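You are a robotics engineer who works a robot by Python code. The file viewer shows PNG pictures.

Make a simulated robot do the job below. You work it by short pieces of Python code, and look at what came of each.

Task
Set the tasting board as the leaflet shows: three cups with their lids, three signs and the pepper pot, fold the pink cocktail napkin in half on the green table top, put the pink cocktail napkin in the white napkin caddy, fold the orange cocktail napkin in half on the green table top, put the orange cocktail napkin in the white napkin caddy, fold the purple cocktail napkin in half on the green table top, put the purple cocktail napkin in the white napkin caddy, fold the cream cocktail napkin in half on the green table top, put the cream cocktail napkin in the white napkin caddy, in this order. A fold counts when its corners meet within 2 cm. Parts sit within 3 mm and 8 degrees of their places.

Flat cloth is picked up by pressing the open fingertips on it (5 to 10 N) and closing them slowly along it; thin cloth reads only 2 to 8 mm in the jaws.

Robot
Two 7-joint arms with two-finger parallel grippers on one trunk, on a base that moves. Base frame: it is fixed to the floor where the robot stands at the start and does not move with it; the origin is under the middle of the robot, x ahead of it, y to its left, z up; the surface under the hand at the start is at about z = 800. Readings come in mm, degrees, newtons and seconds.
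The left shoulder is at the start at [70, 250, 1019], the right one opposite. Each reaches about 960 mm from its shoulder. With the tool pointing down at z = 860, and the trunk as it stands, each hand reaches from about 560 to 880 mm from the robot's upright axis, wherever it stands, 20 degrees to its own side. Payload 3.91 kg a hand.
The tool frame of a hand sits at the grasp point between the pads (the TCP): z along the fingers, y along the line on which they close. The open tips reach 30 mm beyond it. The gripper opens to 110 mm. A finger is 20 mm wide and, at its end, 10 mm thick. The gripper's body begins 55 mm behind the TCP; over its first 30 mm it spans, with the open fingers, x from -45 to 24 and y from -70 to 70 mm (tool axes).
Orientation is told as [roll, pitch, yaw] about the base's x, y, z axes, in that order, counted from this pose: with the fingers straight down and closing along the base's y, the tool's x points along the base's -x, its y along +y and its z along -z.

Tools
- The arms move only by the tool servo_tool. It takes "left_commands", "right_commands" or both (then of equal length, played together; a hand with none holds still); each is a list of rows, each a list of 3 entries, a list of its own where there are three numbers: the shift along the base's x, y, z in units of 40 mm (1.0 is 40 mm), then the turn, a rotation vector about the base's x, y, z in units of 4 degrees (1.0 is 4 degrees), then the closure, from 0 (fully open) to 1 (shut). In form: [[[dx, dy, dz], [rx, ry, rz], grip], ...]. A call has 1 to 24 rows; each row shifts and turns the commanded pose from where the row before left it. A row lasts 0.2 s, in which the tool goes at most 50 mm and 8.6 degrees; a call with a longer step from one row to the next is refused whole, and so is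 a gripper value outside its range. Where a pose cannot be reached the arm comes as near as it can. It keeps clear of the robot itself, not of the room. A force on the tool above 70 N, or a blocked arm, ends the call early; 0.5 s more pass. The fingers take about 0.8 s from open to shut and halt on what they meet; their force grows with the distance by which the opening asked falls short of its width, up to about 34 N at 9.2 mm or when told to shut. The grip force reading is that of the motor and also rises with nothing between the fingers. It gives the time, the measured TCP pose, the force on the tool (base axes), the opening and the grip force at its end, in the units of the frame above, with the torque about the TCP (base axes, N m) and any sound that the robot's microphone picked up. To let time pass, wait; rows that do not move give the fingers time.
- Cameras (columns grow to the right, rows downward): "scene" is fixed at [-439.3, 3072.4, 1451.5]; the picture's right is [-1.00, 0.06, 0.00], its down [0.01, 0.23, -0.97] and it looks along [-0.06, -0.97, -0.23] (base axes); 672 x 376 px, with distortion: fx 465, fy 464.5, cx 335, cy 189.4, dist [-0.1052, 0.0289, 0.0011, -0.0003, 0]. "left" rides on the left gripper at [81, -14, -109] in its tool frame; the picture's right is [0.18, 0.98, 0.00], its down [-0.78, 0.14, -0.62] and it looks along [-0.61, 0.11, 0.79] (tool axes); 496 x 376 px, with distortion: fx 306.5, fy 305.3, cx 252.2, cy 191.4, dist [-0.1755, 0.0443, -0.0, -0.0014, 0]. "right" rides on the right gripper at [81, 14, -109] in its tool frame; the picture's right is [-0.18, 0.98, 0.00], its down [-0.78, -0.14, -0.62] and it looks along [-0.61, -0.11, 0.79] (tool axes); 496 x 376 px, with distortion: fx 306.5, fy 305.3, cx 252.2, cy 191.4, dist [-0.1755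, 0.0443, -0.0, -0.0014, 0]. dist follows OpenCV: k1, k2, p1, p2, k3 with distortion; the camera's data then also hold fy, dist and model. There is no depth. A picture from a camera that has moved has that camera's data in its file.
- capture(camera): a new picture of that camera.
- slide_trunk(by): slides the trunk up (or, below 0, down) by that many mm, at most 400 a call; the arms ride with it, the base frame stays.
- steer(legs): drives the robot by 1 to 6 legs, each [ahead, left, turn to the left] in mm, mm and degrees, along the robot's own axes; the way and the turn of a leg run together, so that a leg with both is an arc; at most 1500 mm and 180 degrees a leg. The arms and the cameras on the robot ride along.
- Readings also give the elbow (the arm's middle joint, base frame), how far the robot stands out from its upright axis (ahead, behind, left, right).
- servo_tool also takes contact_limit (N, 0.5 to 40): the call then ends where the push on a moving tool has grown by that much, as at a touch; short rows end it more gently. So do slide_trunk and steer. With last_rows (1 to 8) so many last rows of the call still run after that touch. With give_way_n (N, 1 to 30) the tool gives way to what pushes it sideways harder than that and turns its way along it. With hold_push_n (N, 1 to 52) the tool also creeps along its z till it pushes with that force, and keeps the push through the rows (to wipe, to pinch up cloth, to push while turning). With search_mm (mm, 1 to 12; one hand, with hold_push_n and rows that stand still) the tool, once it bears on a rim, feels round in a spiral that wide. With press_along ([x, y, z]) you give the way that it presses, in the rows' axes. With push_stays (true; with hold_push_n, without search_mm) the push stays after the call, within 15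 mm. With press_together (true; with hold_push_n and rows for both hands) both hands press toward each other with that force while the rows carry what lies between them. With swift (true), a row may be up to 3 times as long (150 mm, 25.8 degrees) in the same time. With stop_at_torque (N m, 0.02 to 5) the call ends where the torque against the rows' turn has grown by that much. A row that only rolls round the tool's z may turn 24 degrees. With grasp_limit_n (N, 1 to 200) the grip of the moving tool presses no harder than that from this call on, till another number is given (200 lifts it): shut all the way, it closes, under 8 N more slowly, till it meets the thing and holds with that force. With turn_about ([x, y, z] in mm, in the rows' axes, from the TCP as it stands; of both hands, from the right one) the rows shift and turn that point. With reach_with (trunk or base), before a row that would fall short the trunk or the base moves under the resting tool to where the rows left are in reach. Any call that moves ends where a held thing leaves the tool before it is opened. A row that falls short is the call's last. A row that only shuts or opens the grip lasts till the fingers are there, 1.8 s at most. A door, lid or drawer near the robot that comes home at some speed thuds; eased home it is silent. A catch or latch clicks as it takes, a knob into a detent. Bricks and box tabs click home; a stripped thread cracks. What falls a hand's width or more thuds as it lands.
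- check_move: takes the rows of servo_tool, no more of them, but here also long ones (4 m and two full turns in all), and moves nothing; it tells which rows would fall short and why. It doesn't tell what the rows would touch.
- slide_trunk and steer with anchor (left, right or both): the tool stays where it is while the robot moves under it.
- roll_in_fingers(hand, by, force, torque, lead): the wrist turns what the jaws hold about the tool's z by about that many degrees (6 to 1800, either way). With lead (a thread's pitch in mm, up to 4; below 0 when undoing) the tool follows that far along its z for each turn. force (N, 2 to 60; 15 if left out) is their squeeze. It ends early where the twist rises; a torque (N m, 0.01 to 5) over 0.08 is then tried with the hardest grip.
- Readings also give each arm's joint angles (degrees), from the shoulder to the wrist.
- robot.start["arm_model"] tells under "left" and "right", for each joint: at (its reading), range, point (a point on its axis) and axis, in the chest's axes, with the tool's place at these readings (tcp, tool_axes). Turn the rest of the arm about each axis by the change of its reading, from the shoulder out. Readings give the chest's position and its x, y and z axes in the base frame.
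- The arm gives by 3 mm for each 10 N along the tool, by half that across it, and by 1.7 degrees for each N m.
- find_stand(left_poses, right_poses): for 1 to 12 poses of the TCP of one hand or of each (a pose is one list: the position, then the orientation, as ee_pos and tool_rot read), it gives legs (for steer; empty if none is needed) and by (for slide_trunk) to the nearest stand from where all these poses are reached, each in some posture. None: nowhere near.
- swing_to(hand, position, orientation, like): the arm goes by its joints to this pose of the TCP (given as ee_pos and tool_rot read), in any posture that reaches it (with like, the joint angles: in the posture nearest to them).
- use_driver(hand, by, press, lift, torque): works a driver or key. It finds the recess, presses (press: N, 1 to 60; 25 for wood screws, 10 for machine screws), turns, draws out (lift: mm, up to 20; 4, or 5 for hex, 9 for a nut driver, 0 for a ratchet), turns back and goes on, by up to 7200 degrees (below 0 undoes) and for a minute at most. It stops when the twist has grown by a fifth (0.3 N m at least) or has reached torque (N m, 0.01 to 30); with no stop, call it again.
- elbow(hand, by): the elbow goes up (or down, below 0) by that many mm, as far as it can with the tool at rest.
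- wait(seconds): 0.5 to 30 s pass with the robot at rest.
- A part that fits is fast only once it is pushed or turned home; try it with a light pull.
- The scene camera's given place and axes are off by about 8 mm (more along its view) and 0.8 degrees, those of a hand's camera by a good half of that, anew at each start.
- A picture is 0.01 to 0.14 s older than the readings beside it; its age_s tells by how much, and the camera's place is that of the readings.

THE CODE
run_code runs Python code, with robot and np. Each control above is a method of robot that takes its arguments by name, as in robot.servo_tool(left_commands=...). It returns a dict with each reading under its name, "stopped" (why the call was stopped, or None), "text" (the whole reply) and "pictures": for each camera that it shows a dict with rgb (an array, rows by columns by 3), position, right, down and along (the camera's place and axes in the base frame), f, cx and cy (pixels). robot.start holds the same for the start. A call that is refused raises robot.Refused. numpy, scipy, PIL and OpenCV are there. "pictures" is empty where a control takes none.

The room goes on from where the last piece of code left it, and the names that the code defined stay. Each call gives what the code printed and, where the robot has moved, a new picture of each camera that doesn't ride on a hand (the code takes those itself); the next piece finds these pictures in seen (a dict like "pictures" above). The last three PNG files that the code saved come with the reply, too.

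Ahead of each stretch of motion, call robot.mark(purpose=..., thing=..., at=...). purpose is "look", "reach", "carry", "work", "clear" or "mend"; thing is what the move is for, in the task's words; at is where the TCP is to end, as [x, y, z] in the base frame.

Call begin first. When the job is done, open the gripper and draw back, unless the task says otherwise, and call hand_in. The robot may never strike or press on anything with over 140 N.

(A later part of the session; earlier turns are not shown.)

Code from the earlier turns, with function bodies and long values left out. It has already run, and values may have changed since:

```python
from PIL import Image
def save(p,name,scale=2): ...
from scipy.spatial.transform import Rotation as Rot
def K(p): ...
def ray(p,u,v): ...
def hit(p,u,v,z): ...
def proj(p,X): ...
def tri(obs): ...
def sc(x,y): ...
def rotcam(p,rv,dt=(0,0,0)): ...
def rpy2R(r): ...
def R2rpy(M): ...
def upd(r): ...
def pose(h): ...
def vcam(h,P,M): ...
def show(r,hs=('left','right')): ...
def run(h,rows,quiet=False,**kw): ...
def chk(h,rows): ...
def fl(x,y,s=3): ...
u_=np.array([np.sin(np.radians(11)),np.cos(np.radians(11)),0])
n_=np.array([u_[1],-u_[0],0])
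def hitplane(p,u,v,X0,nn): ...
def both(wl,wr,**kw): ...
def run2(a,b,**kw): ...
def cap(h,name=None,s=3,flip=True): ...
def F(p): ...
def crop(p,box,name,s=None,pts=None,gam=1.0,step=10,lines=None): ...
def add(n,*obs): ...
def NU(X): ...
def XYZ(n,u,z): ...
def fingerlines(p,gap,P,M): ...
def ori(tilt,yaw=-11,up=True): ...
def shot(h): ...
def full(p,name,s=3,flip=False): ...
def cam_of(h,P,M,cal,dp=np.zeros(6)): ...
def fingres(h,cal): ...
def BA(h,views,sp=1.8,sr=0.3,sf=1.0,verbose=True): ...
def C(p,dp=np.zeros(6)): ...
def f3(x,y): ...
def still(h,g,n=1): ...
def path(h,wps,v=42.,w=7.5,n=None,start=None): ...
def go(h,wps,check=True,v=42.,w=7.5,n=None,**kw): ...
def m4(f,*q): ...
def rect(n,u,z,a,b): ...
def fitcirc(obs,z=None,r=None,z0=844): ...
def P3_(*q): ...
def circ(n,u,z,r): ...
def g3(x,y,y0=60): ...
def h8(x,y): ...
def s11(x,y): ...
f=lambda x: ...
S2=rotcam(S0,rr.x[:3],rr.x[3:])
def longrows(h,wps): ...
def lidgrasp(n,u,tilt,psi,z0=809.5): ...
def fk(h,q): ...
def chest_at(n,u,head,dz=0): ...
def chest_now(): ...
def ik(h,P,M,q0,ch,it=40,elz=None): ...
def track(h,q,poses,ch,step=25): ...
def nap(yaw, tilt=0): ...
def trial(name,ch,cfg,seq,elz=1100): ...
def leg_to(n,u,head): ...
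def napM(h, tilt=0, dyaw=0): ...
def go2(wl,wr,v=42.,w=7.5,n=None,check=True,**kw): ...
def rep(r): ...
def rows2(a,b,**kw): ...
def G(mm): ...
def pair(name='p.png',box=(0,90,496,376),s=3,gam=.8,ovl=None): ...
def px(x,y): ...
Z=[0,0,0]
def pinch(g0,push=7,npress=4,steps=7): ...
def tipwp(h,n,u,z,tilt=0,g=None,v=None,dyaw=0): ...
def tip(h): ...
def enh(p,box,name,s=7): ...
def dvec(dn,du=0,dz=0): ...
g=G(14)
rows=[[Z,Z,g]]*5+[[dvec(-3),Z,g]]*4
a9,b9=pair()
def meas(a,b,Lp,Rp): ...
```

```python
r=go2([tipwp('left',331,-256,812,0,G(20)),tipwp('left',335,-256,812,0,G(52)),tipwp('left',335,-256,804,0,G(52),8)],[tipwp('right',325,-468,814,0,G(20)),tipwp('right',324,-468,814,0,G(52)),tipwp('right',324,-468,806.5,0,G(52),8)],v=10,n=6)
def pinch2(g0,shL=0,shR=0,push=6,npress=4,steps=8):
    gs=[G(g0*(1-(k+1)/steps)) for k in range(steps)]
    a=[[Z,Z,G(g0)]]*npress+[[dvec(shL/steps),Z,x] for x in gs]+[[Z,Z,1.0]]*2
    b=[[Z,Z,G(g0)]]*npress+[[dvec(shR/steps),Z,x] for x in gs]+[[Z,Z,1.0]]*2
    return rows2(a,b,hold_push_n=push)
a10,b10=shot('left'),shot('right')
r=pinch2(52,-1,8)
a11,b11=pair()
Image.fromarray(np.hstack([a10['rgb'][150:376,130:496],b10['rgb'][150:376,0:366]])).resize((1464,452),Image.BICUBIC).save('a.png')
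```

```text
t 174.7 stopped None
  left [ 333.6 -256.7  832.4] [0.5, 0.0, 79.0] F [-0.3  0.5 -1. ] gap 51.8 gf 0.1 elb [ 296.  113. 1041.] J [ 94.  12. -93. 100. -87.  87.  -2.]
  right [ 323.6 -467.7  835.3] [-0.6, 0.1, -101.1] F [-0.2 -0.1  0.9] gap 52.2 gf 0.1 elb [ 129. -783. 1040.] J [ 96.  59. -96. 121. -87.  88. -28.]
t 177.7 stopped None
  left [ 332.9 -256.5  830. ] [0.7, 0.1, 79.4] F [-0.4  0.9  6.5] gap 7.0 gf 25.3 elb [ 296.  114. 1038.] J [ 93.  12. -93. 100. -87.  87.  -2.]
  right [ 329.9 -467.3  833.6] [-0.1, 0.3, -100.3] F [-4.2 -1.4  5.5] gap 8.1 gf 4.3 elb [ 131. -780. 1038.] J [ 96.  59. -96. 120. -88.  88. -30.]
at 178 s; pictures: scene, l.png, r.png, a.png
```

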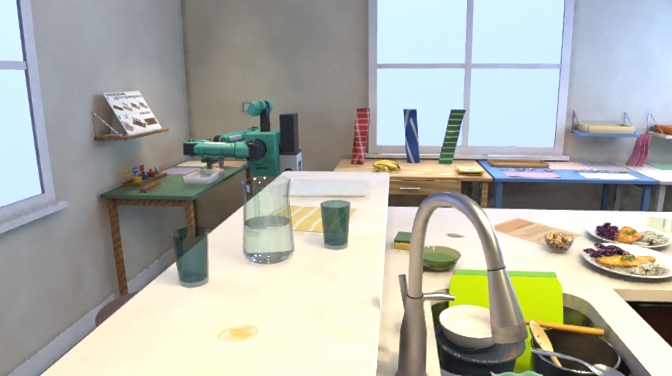

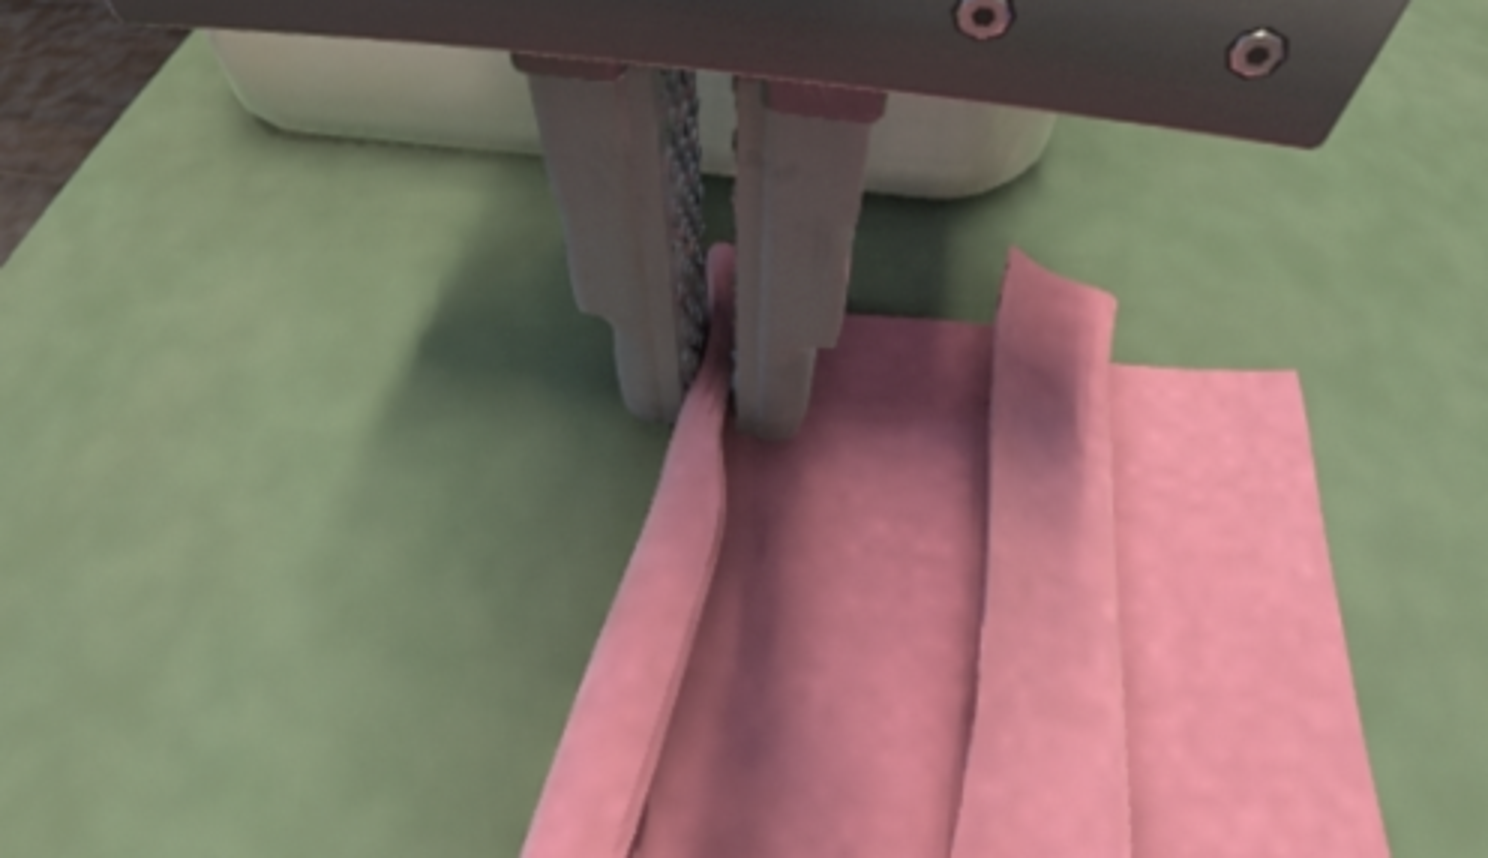

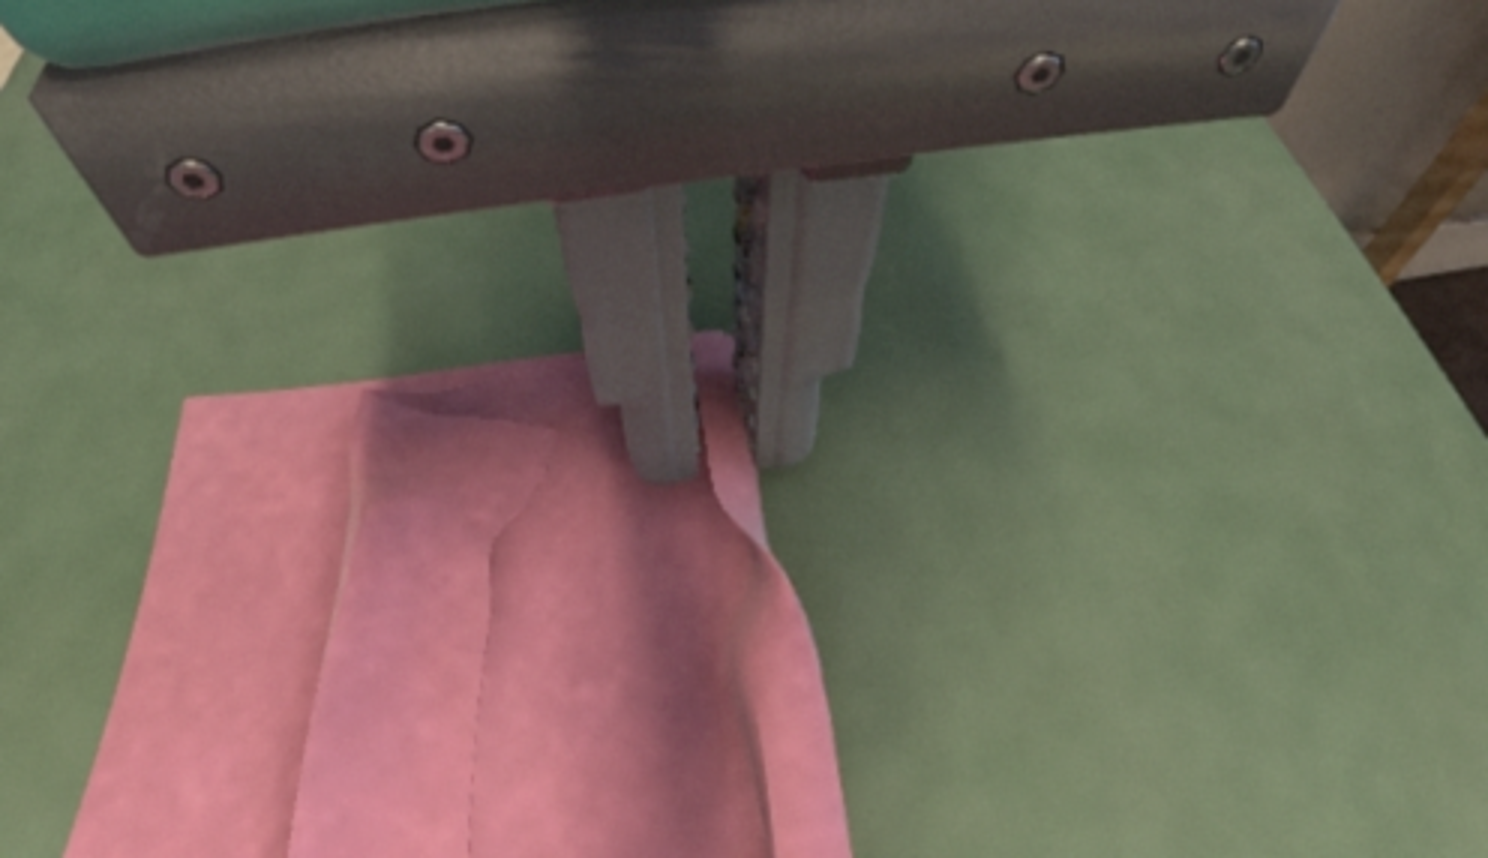

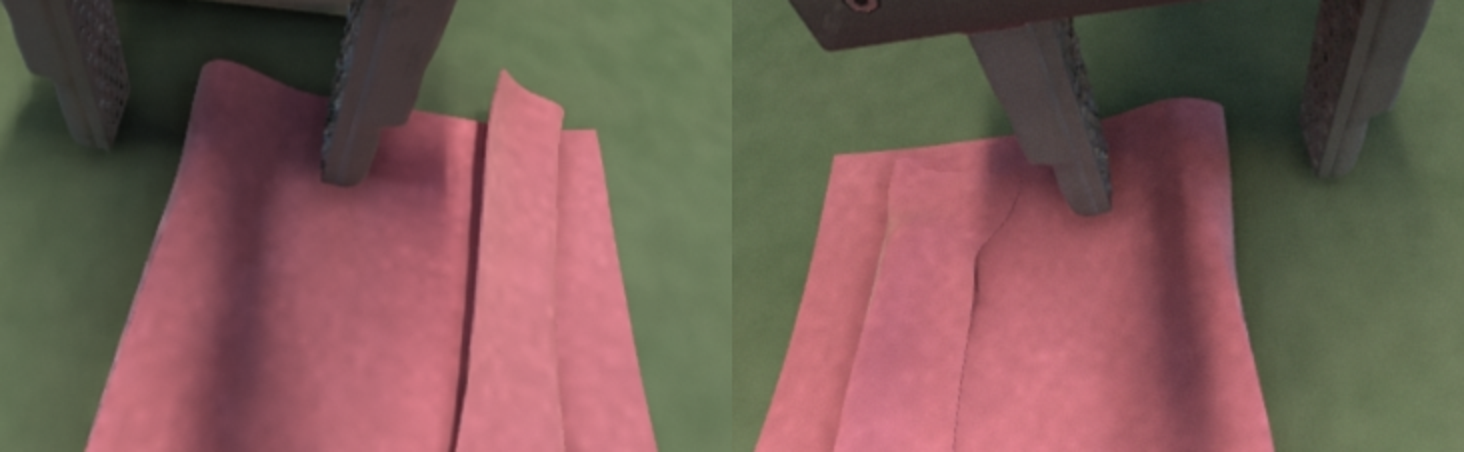

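```python
r=go2([tipwp('left',334,-256,815,0,1.0,10),tipwp('left',355,-256,875,0),tipwp('left',400,-256,940,0)],[tipwp('right',331,-467.5,818,0,1.0,10),tipwp('right',353,-467.5,877,0),tipwp('right',398,-467.5,942,0)],v=24)
a12,b12=pair()
acc=np.mean([robot.capture(camera='scene')['pictures']['scene']['rgb'].astype(float) for i in range(6)],0)
Sx=dict(S2);Sx['rgb']=acc.astype(np.uint8);_=crop(Sx,(165,125,245,195),'a.png',s=12)
```

```text
t 180.0 stopped None
  left [ 400.8 -255.4  967.4] [0.3, -0.2, 78.7] F [ 1.2  2.6 -3.5] gap 2.2 gf 8.4 elb [ 289.   96. 1107.] J [103.   9. -85.  84. -78.  98. -14.]
  right [ 399.9 -468.7  970.8] [0.1, 0.7, -101.2] F [-1.5 -2.1  3.1] gap 1.9 gf 21.2 elb [ 163. -749. 1091.] J [106.  52. -89. 103. -77. 100. -36.]
a.png origin 165 125 scale 12
at 181 s; pictures: scene, l.png, r.png, a.png
```

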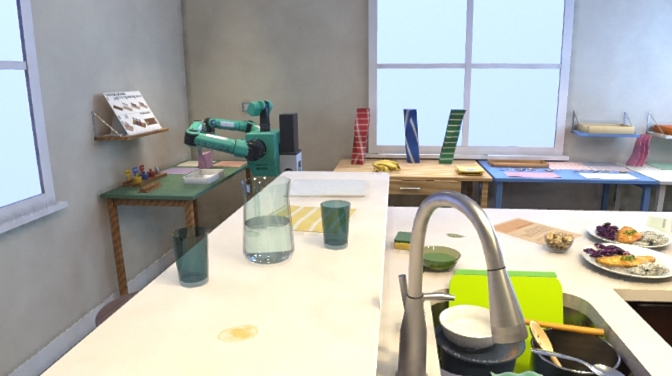

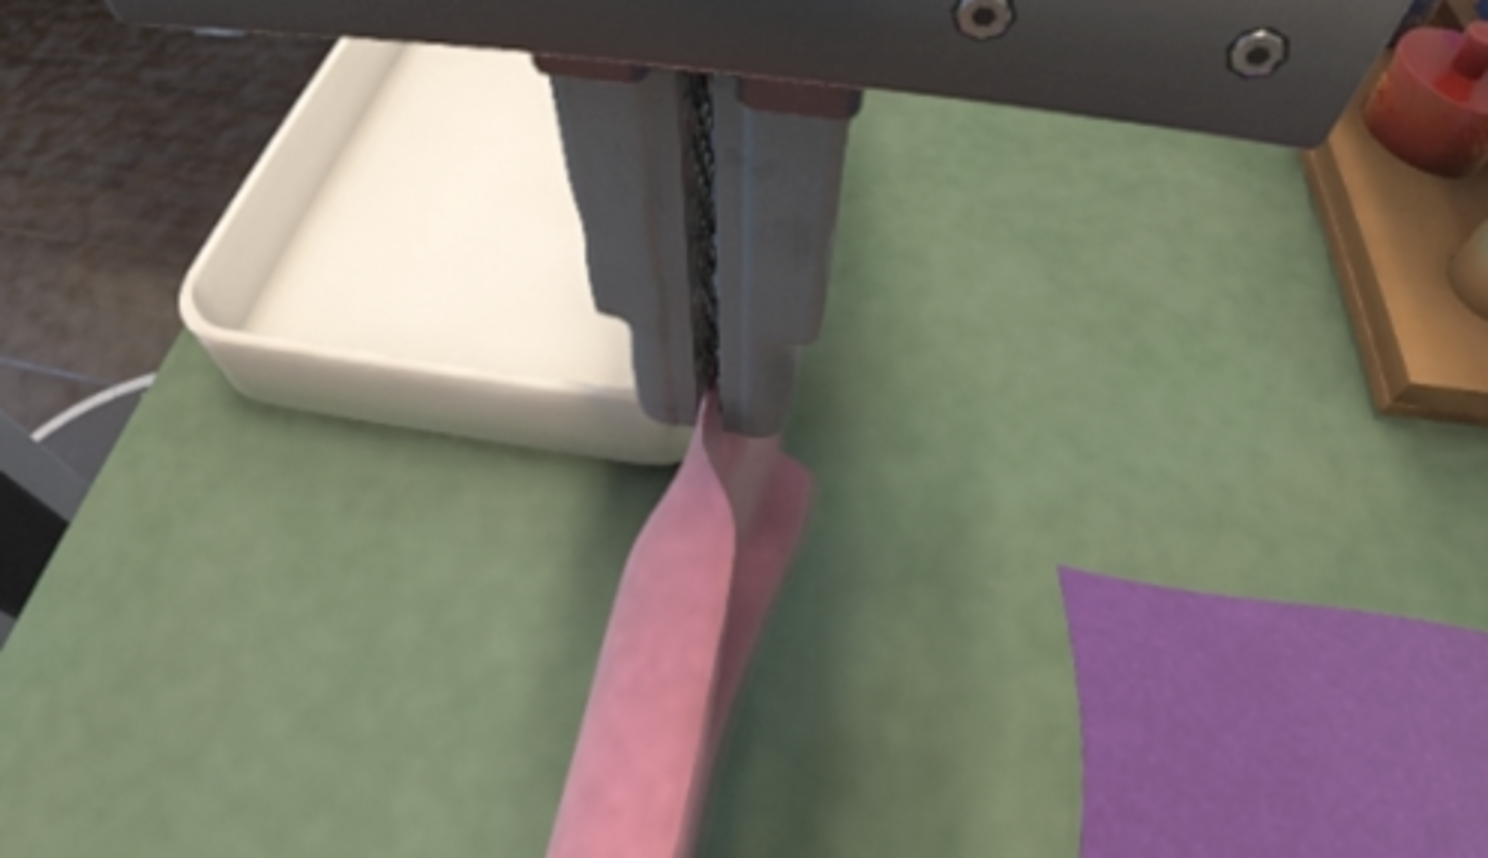

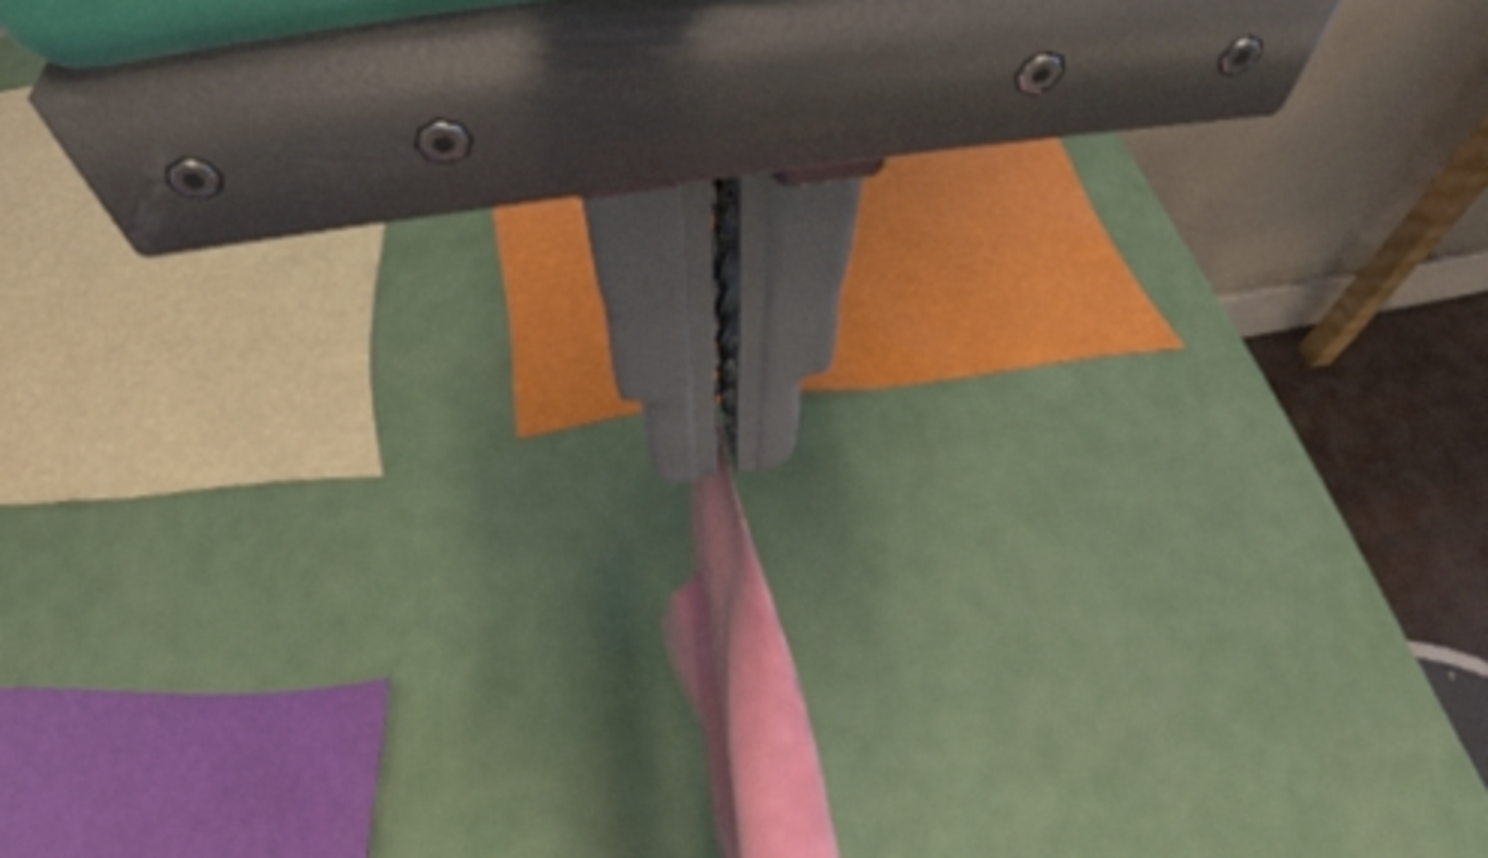

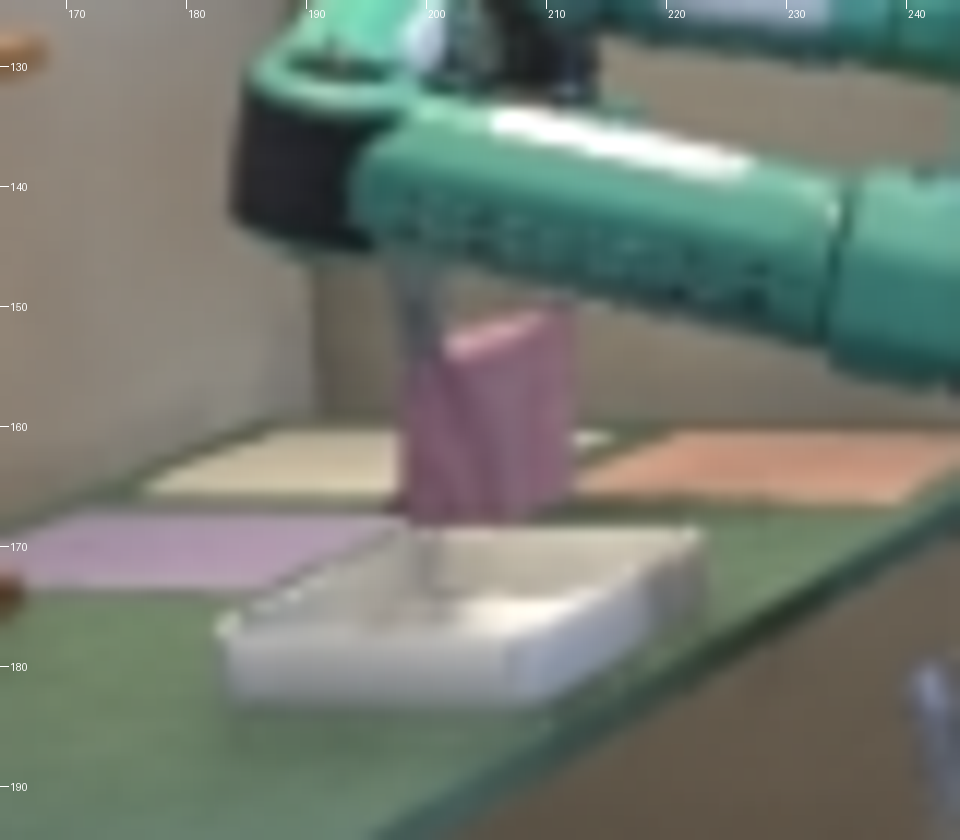

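```python
def napM(h,tilt=0,dyaw=0,splay=0):
    s=1 if h=='left' else -1
    return Rot.from_rotvec(-u_*np.radians(tilt)).as_matrix()@Rot.from_rotvec(-n_*np.radians(s*splay)).as_matrix()@rpy2R([0,0,(79 if h=='left' else -101)+dyaw])
print(NU(napM('left',0,0,4)[:,2]*100),NU(napM('right',0,0,4)[:,2]*100))
SPL=0
def tipwp(h,n,u,z,tilt=0,g=None,v=None,dyaw=0,splay=None):
    M=napM(h,tilt,dyaw,SPL if splay is None else splay);return (XYZ(n,u,z)-30*M[:,2],M,g,v)
SPL=4
r=go2([tipwp('left',398,-256,918,0,1.0,14),tipwp('left',345,-256,862,8),tipwp('left',290,-256,813,16)],[tipwp('right',398,-468,920,0,1.0,14),tipwp('right',345,-468,864,8),tipwp('right',290,-468,815,16)],v=18)
a13,b13=pair()
```

```text
[  0.   -7.  -99.8] [ -0.    7.  -99.8]
t 184.6 stopped None
  left [ 281.1 -254.7  841.9] [-16.5, 3.6, 77.7] F [-0.2 -0.4 -0.1] gap 2.2 gf 8.2 elb [ 292.  121. 1065.] J [  97.   13.  -95.  118. -102.   84.   15.]
  right [ 281.4 -470.1  842.2] [15.3, 2.9, -100.7] F [-0.2  0.3  0.3] gap 1.9 gf 21.8 elb [  72. -814. 1032.] J [  96.   69.  -94.  136. -101.   81.  -21.]
at 185 s; pictures: scene, l.png, r.png
```

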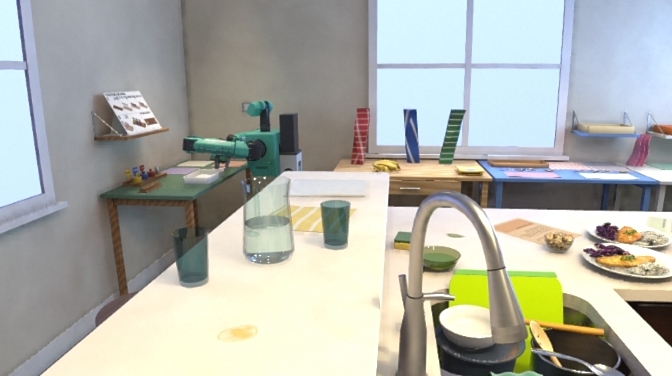

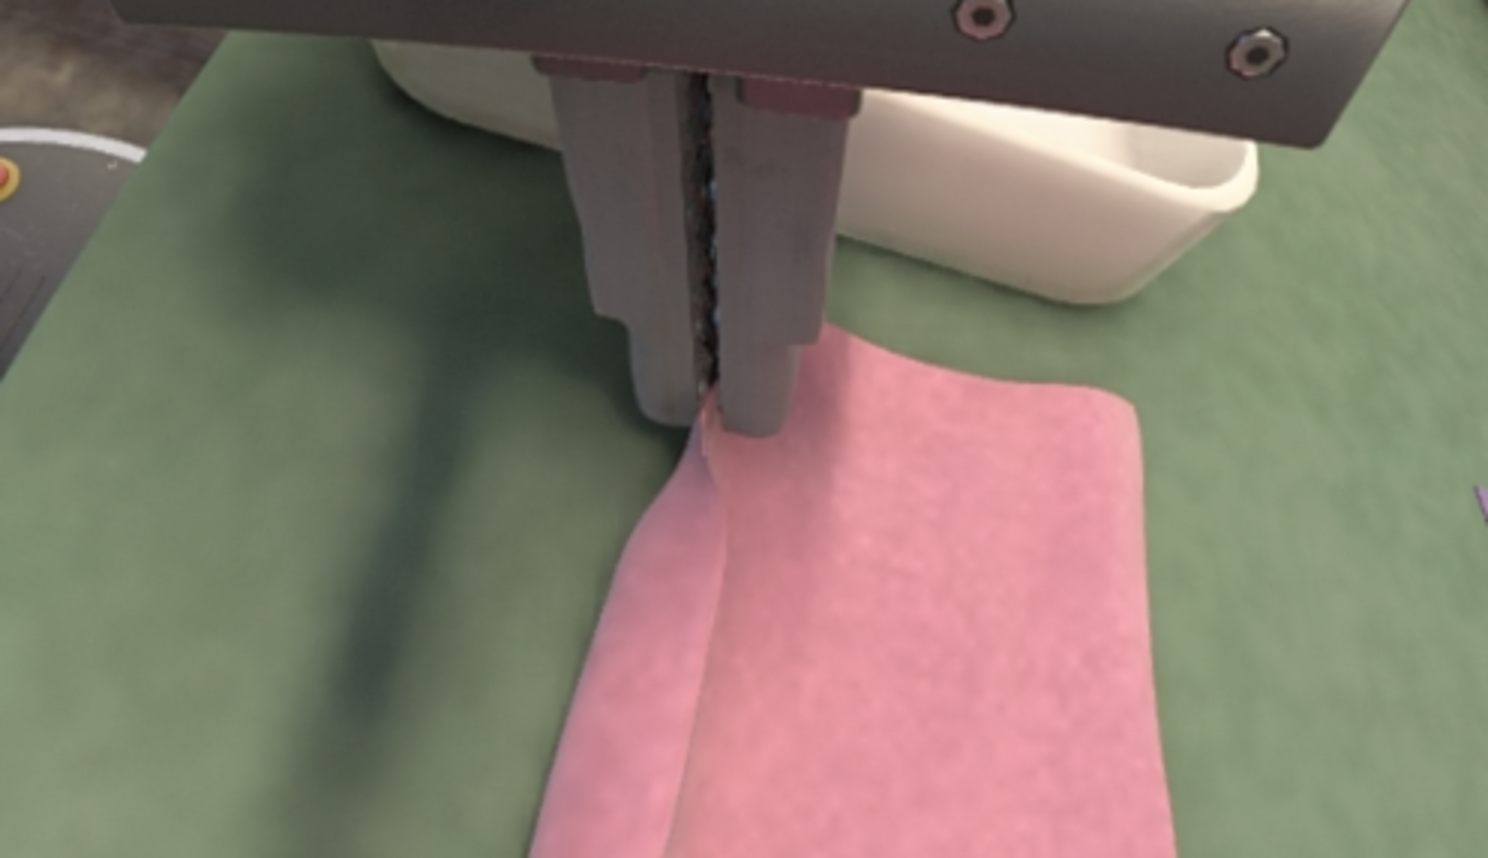

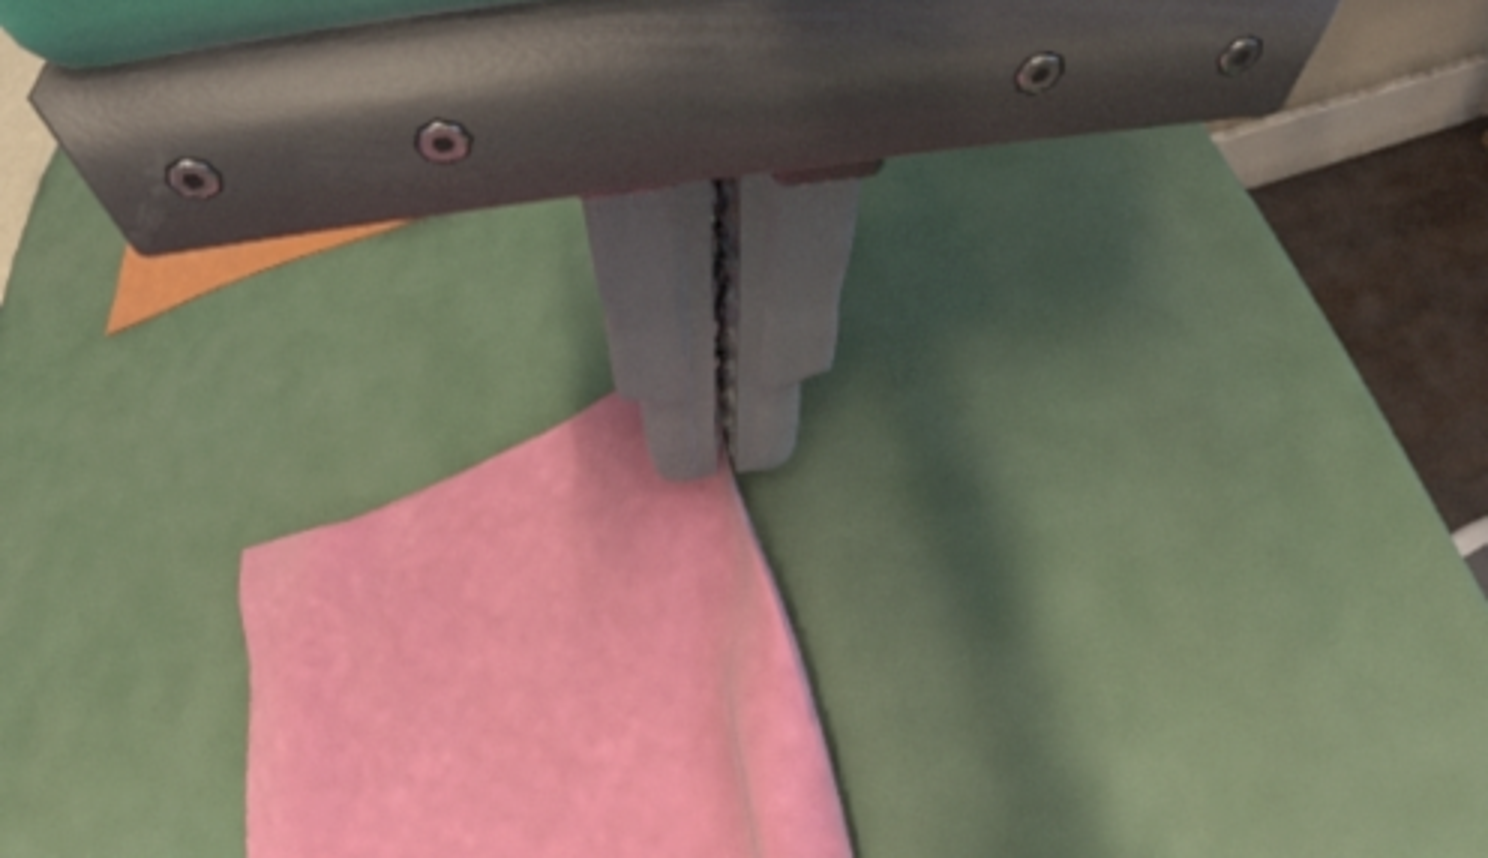

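```python
meas(a13,b13,[('end',(1138,415),805),('end in',(1176,850),805),('side',(1000,380),802),('side0',(825,322),812),('crease in',(532,850),812)],[('end',(243,550),806),('end in',(247,850),806),('side',(355,520),803),('side0',(615,395),812),('crease in',(850,850),812)])
_=enh(a13,(260,170,430,376),'a.png',5);_=enh(b13,(50,190,240,376),'b.png',5)
```

```text
L end [ 379.6 -234.2  805. ]
L end in [ 384.4 -317.7  805. ]
L side [ 348.2 -233.6  802. ]
L side0 [ 306.6 -238.7  812. ]
L crease in [ 277.3 -332.7  812. ]
R end [ 395.5 -472.6  806. ]
R end in [ 391.  -413.5  806. ]
R side [ 369.3 -474.3  803. ]
R side0 [ 307.3 -480.6  812. ]
R crease in [ 283.  -397.9  812. ]
a.png origin 260 170 scale 5
b.png origin 50 190 scale 5
at 185 s; pictures: a.png, b.png
```

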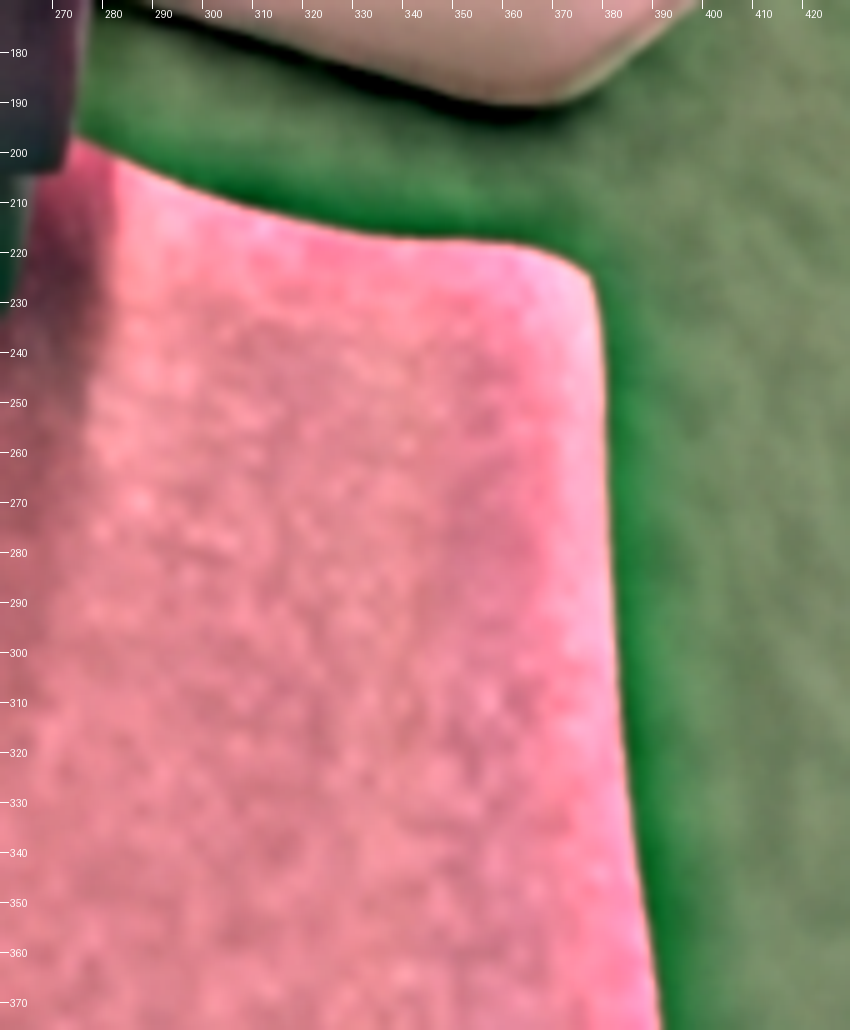

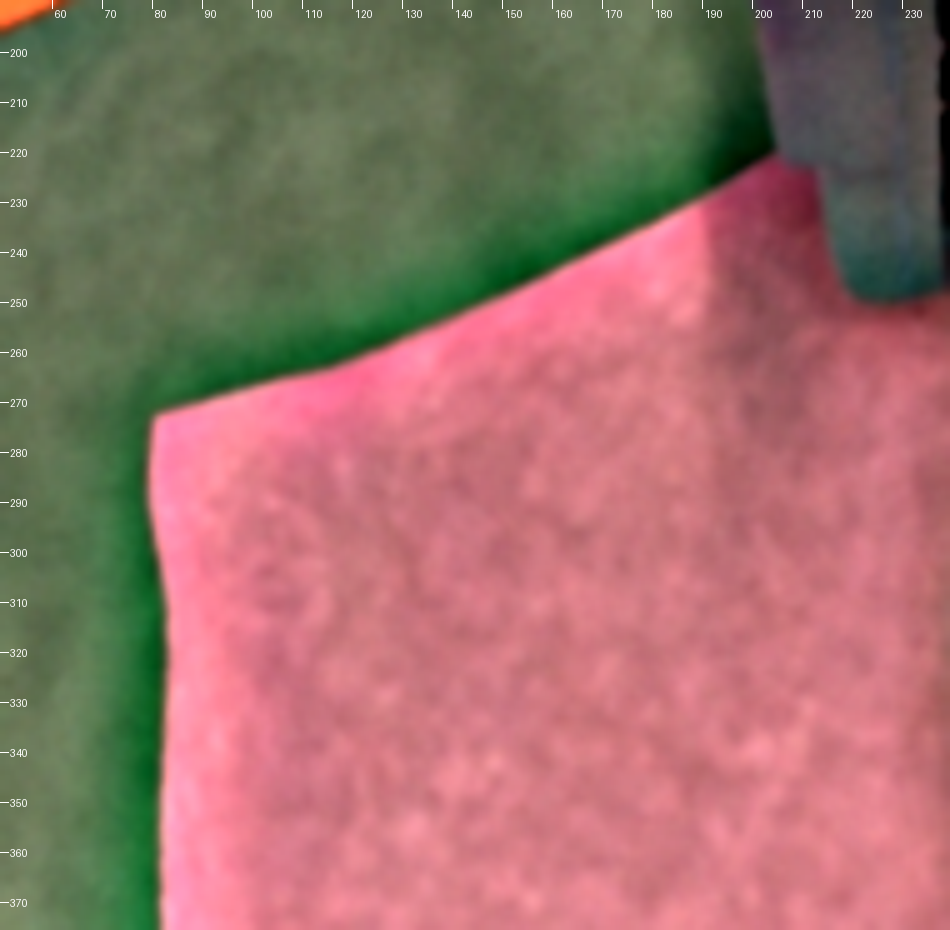

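```python
a,b=pair()
print(tip('left'),tip('right'))
```

```text
[ 289.5 -256.7  813.2] [ 289.3 -468.5  813.3]
at 185 s; pictures: l.png, r.png
```

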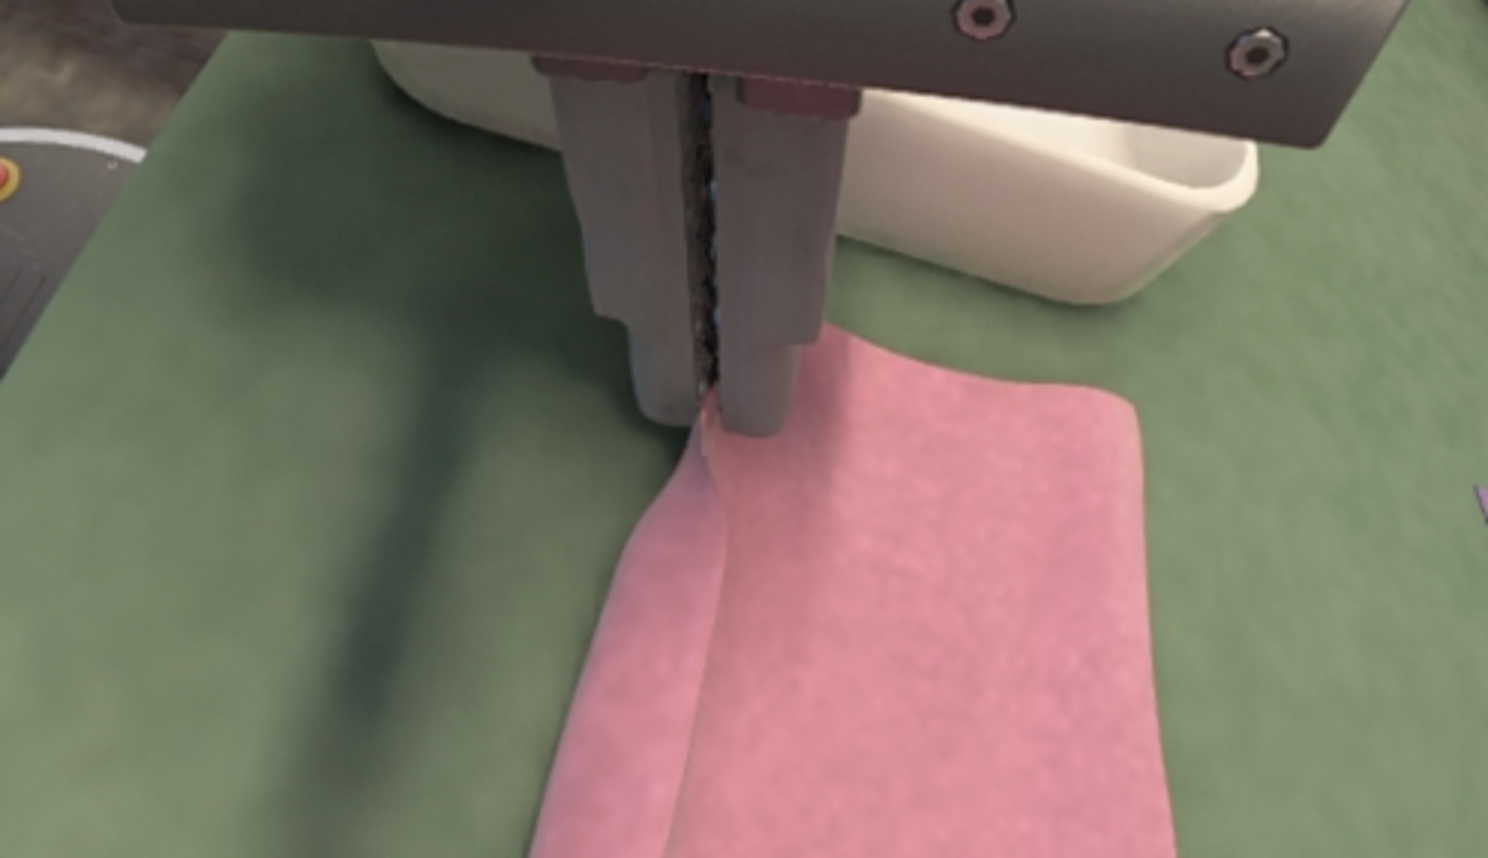

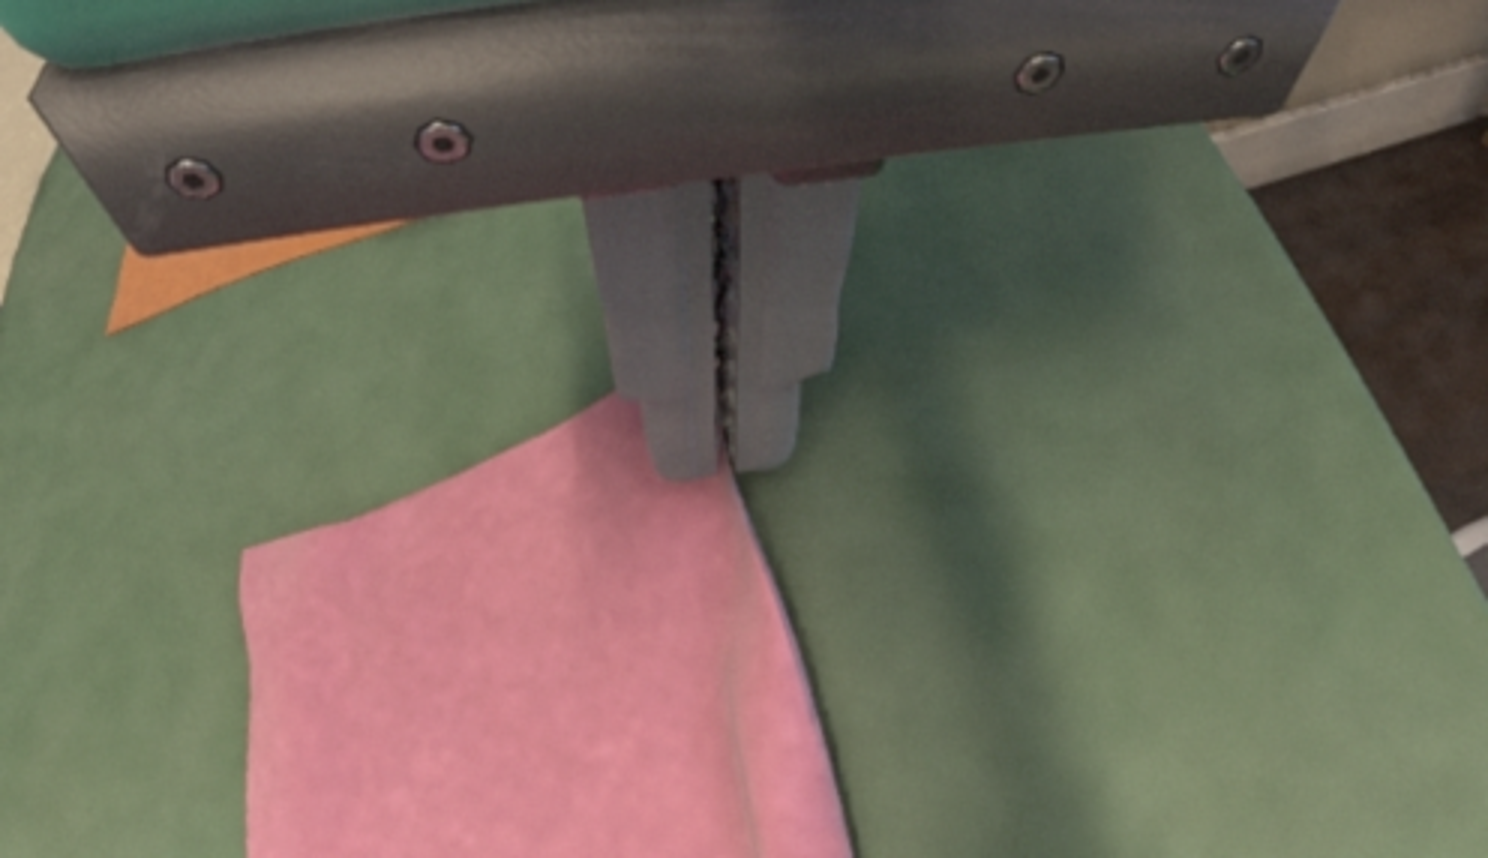

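```python
robot.mark(purpose='mend',thing='pink cocktail napkin',at=list(map(float,tipwp('left',262,-256,950,0)[0])))
wl=[tipwp('left',280,-256,880,8,1.0),tipwp('left',262,-256,950,0,1.0)]
wr=[tipwp('right',280,-469,880,8,1.0),tipwp('right',262,-469,950,0,1.0)]
r=go2(wl,wr,v=26)
a,b=pair()
print(tip('left'),tip('right'))
```

```text
t 186.5 stopped None
  left [ 262.3 -254.2  979.9] [-0.2, 4.3, 78.9] F [-0.4 -0.2 -0.5] gap 2.2 gf 7.8 elb [ 282.  127. 1116.] J [104.  14. -80. 109. -74.  93.   7.]
  right [ 262.5 -471.8  979.7] [0.3, 4.0, -101.0] F [-0.3  0.5  0.2] gap 1.9 gf 21.7 elb [  89. -801. 1081.] J [108.  64. -84. 126. -69.  99. -25.]
[ 262.4 -256.5  950. ] [ 262.7 -469.7  949.8]
at 187 s; pictures: scene, l.png, r.png
```

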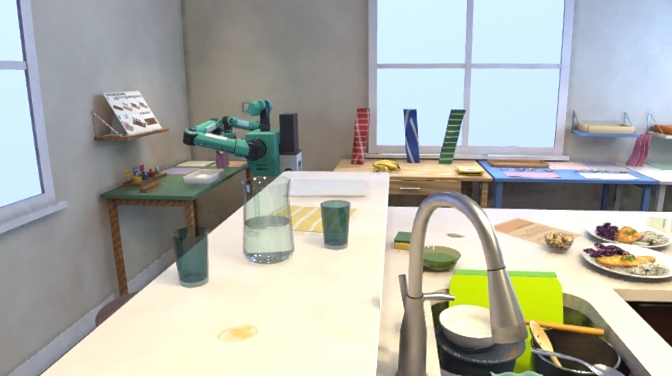

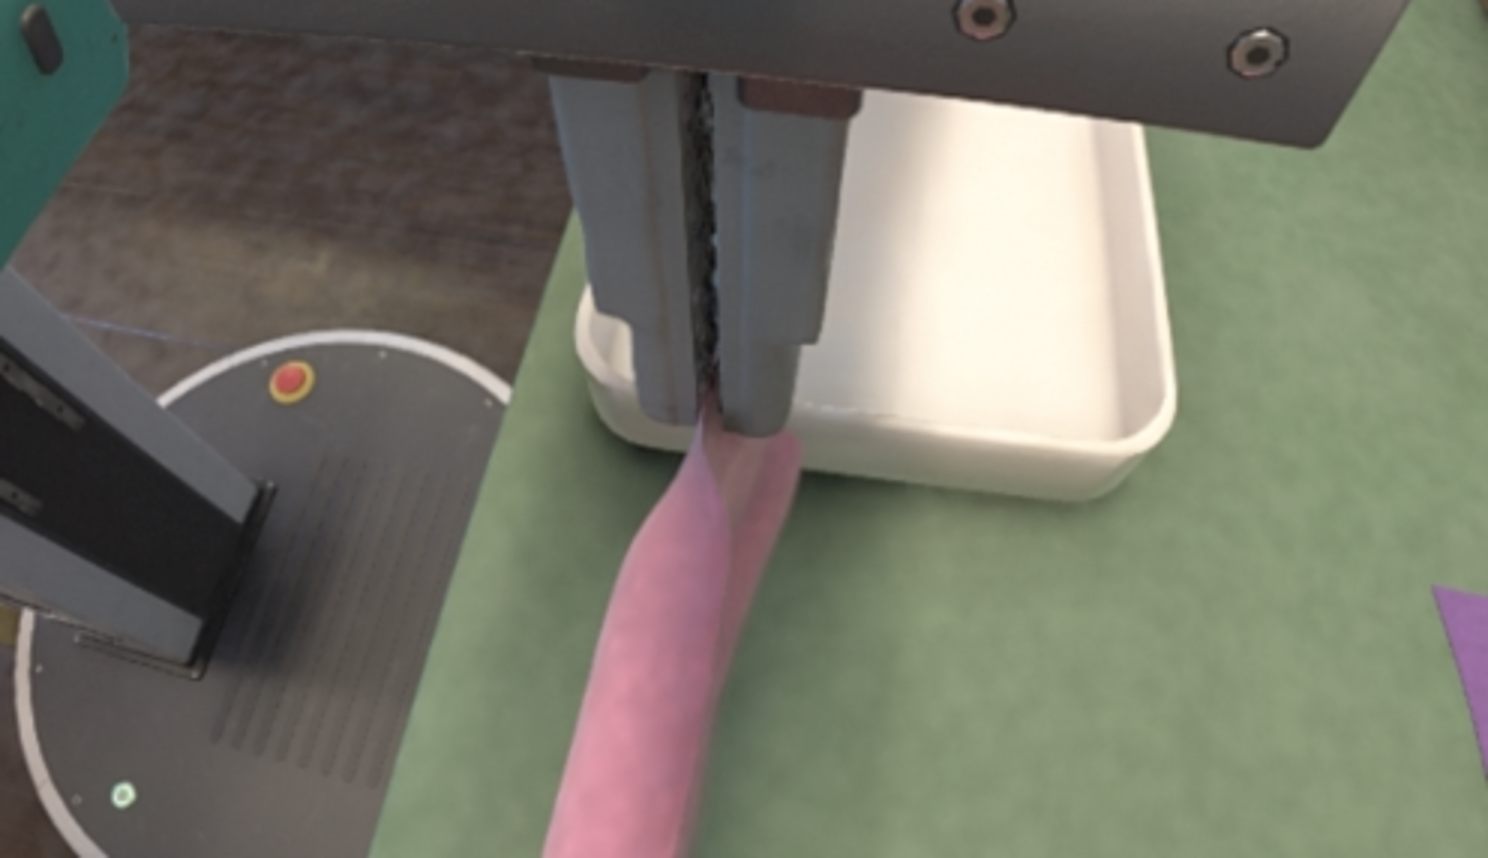

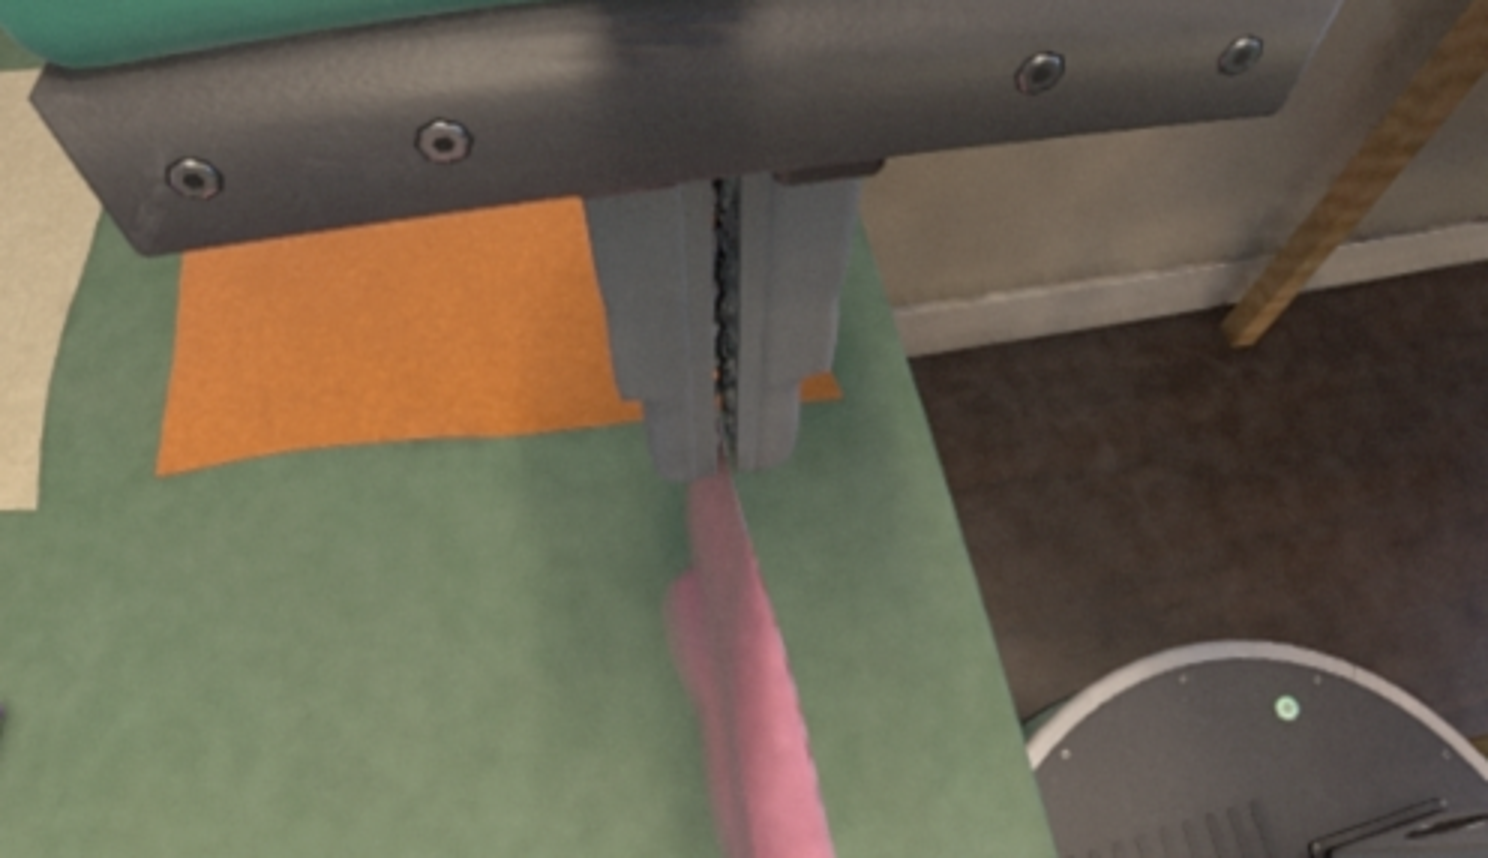

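```python
def avg(h,n=4):
    ps=[robot.capture(camera=h)['pictures'][h] for _ in range(n)]
    p=dict(ps[-1]);p['rgb']=np.mean([q['rgb'].astype(float) for q in ps],0);return p
def zoom(p,box,s,name,stretch=True):
    x0,y0,x1,y1=box;A=p['rgb'][y0:y1,x0:x1].astype(float)
    if stretch:
        lo,hi=np.percentile(A,0.5),np.percentile(A,99.5);A=np.clip((A-lo)/(hi-lo),0,1)*255
    Image.fromarray(A.astype(np.uint8)).resize(((x1-x0)*s,(y1-y0)*s),Image.BICUBIC).save(name)
a=avg('left');b=avg('right');sc=avg('scene')
zoom(a,(170,210,290,376),7,'l.png');zoom(b,(190,225,300,376),7,'r.png');zoom(sc,(180,125,270,195),12,'s.png')
```

```text
at 188 s; pictures: l.png, r.png, s.png
```

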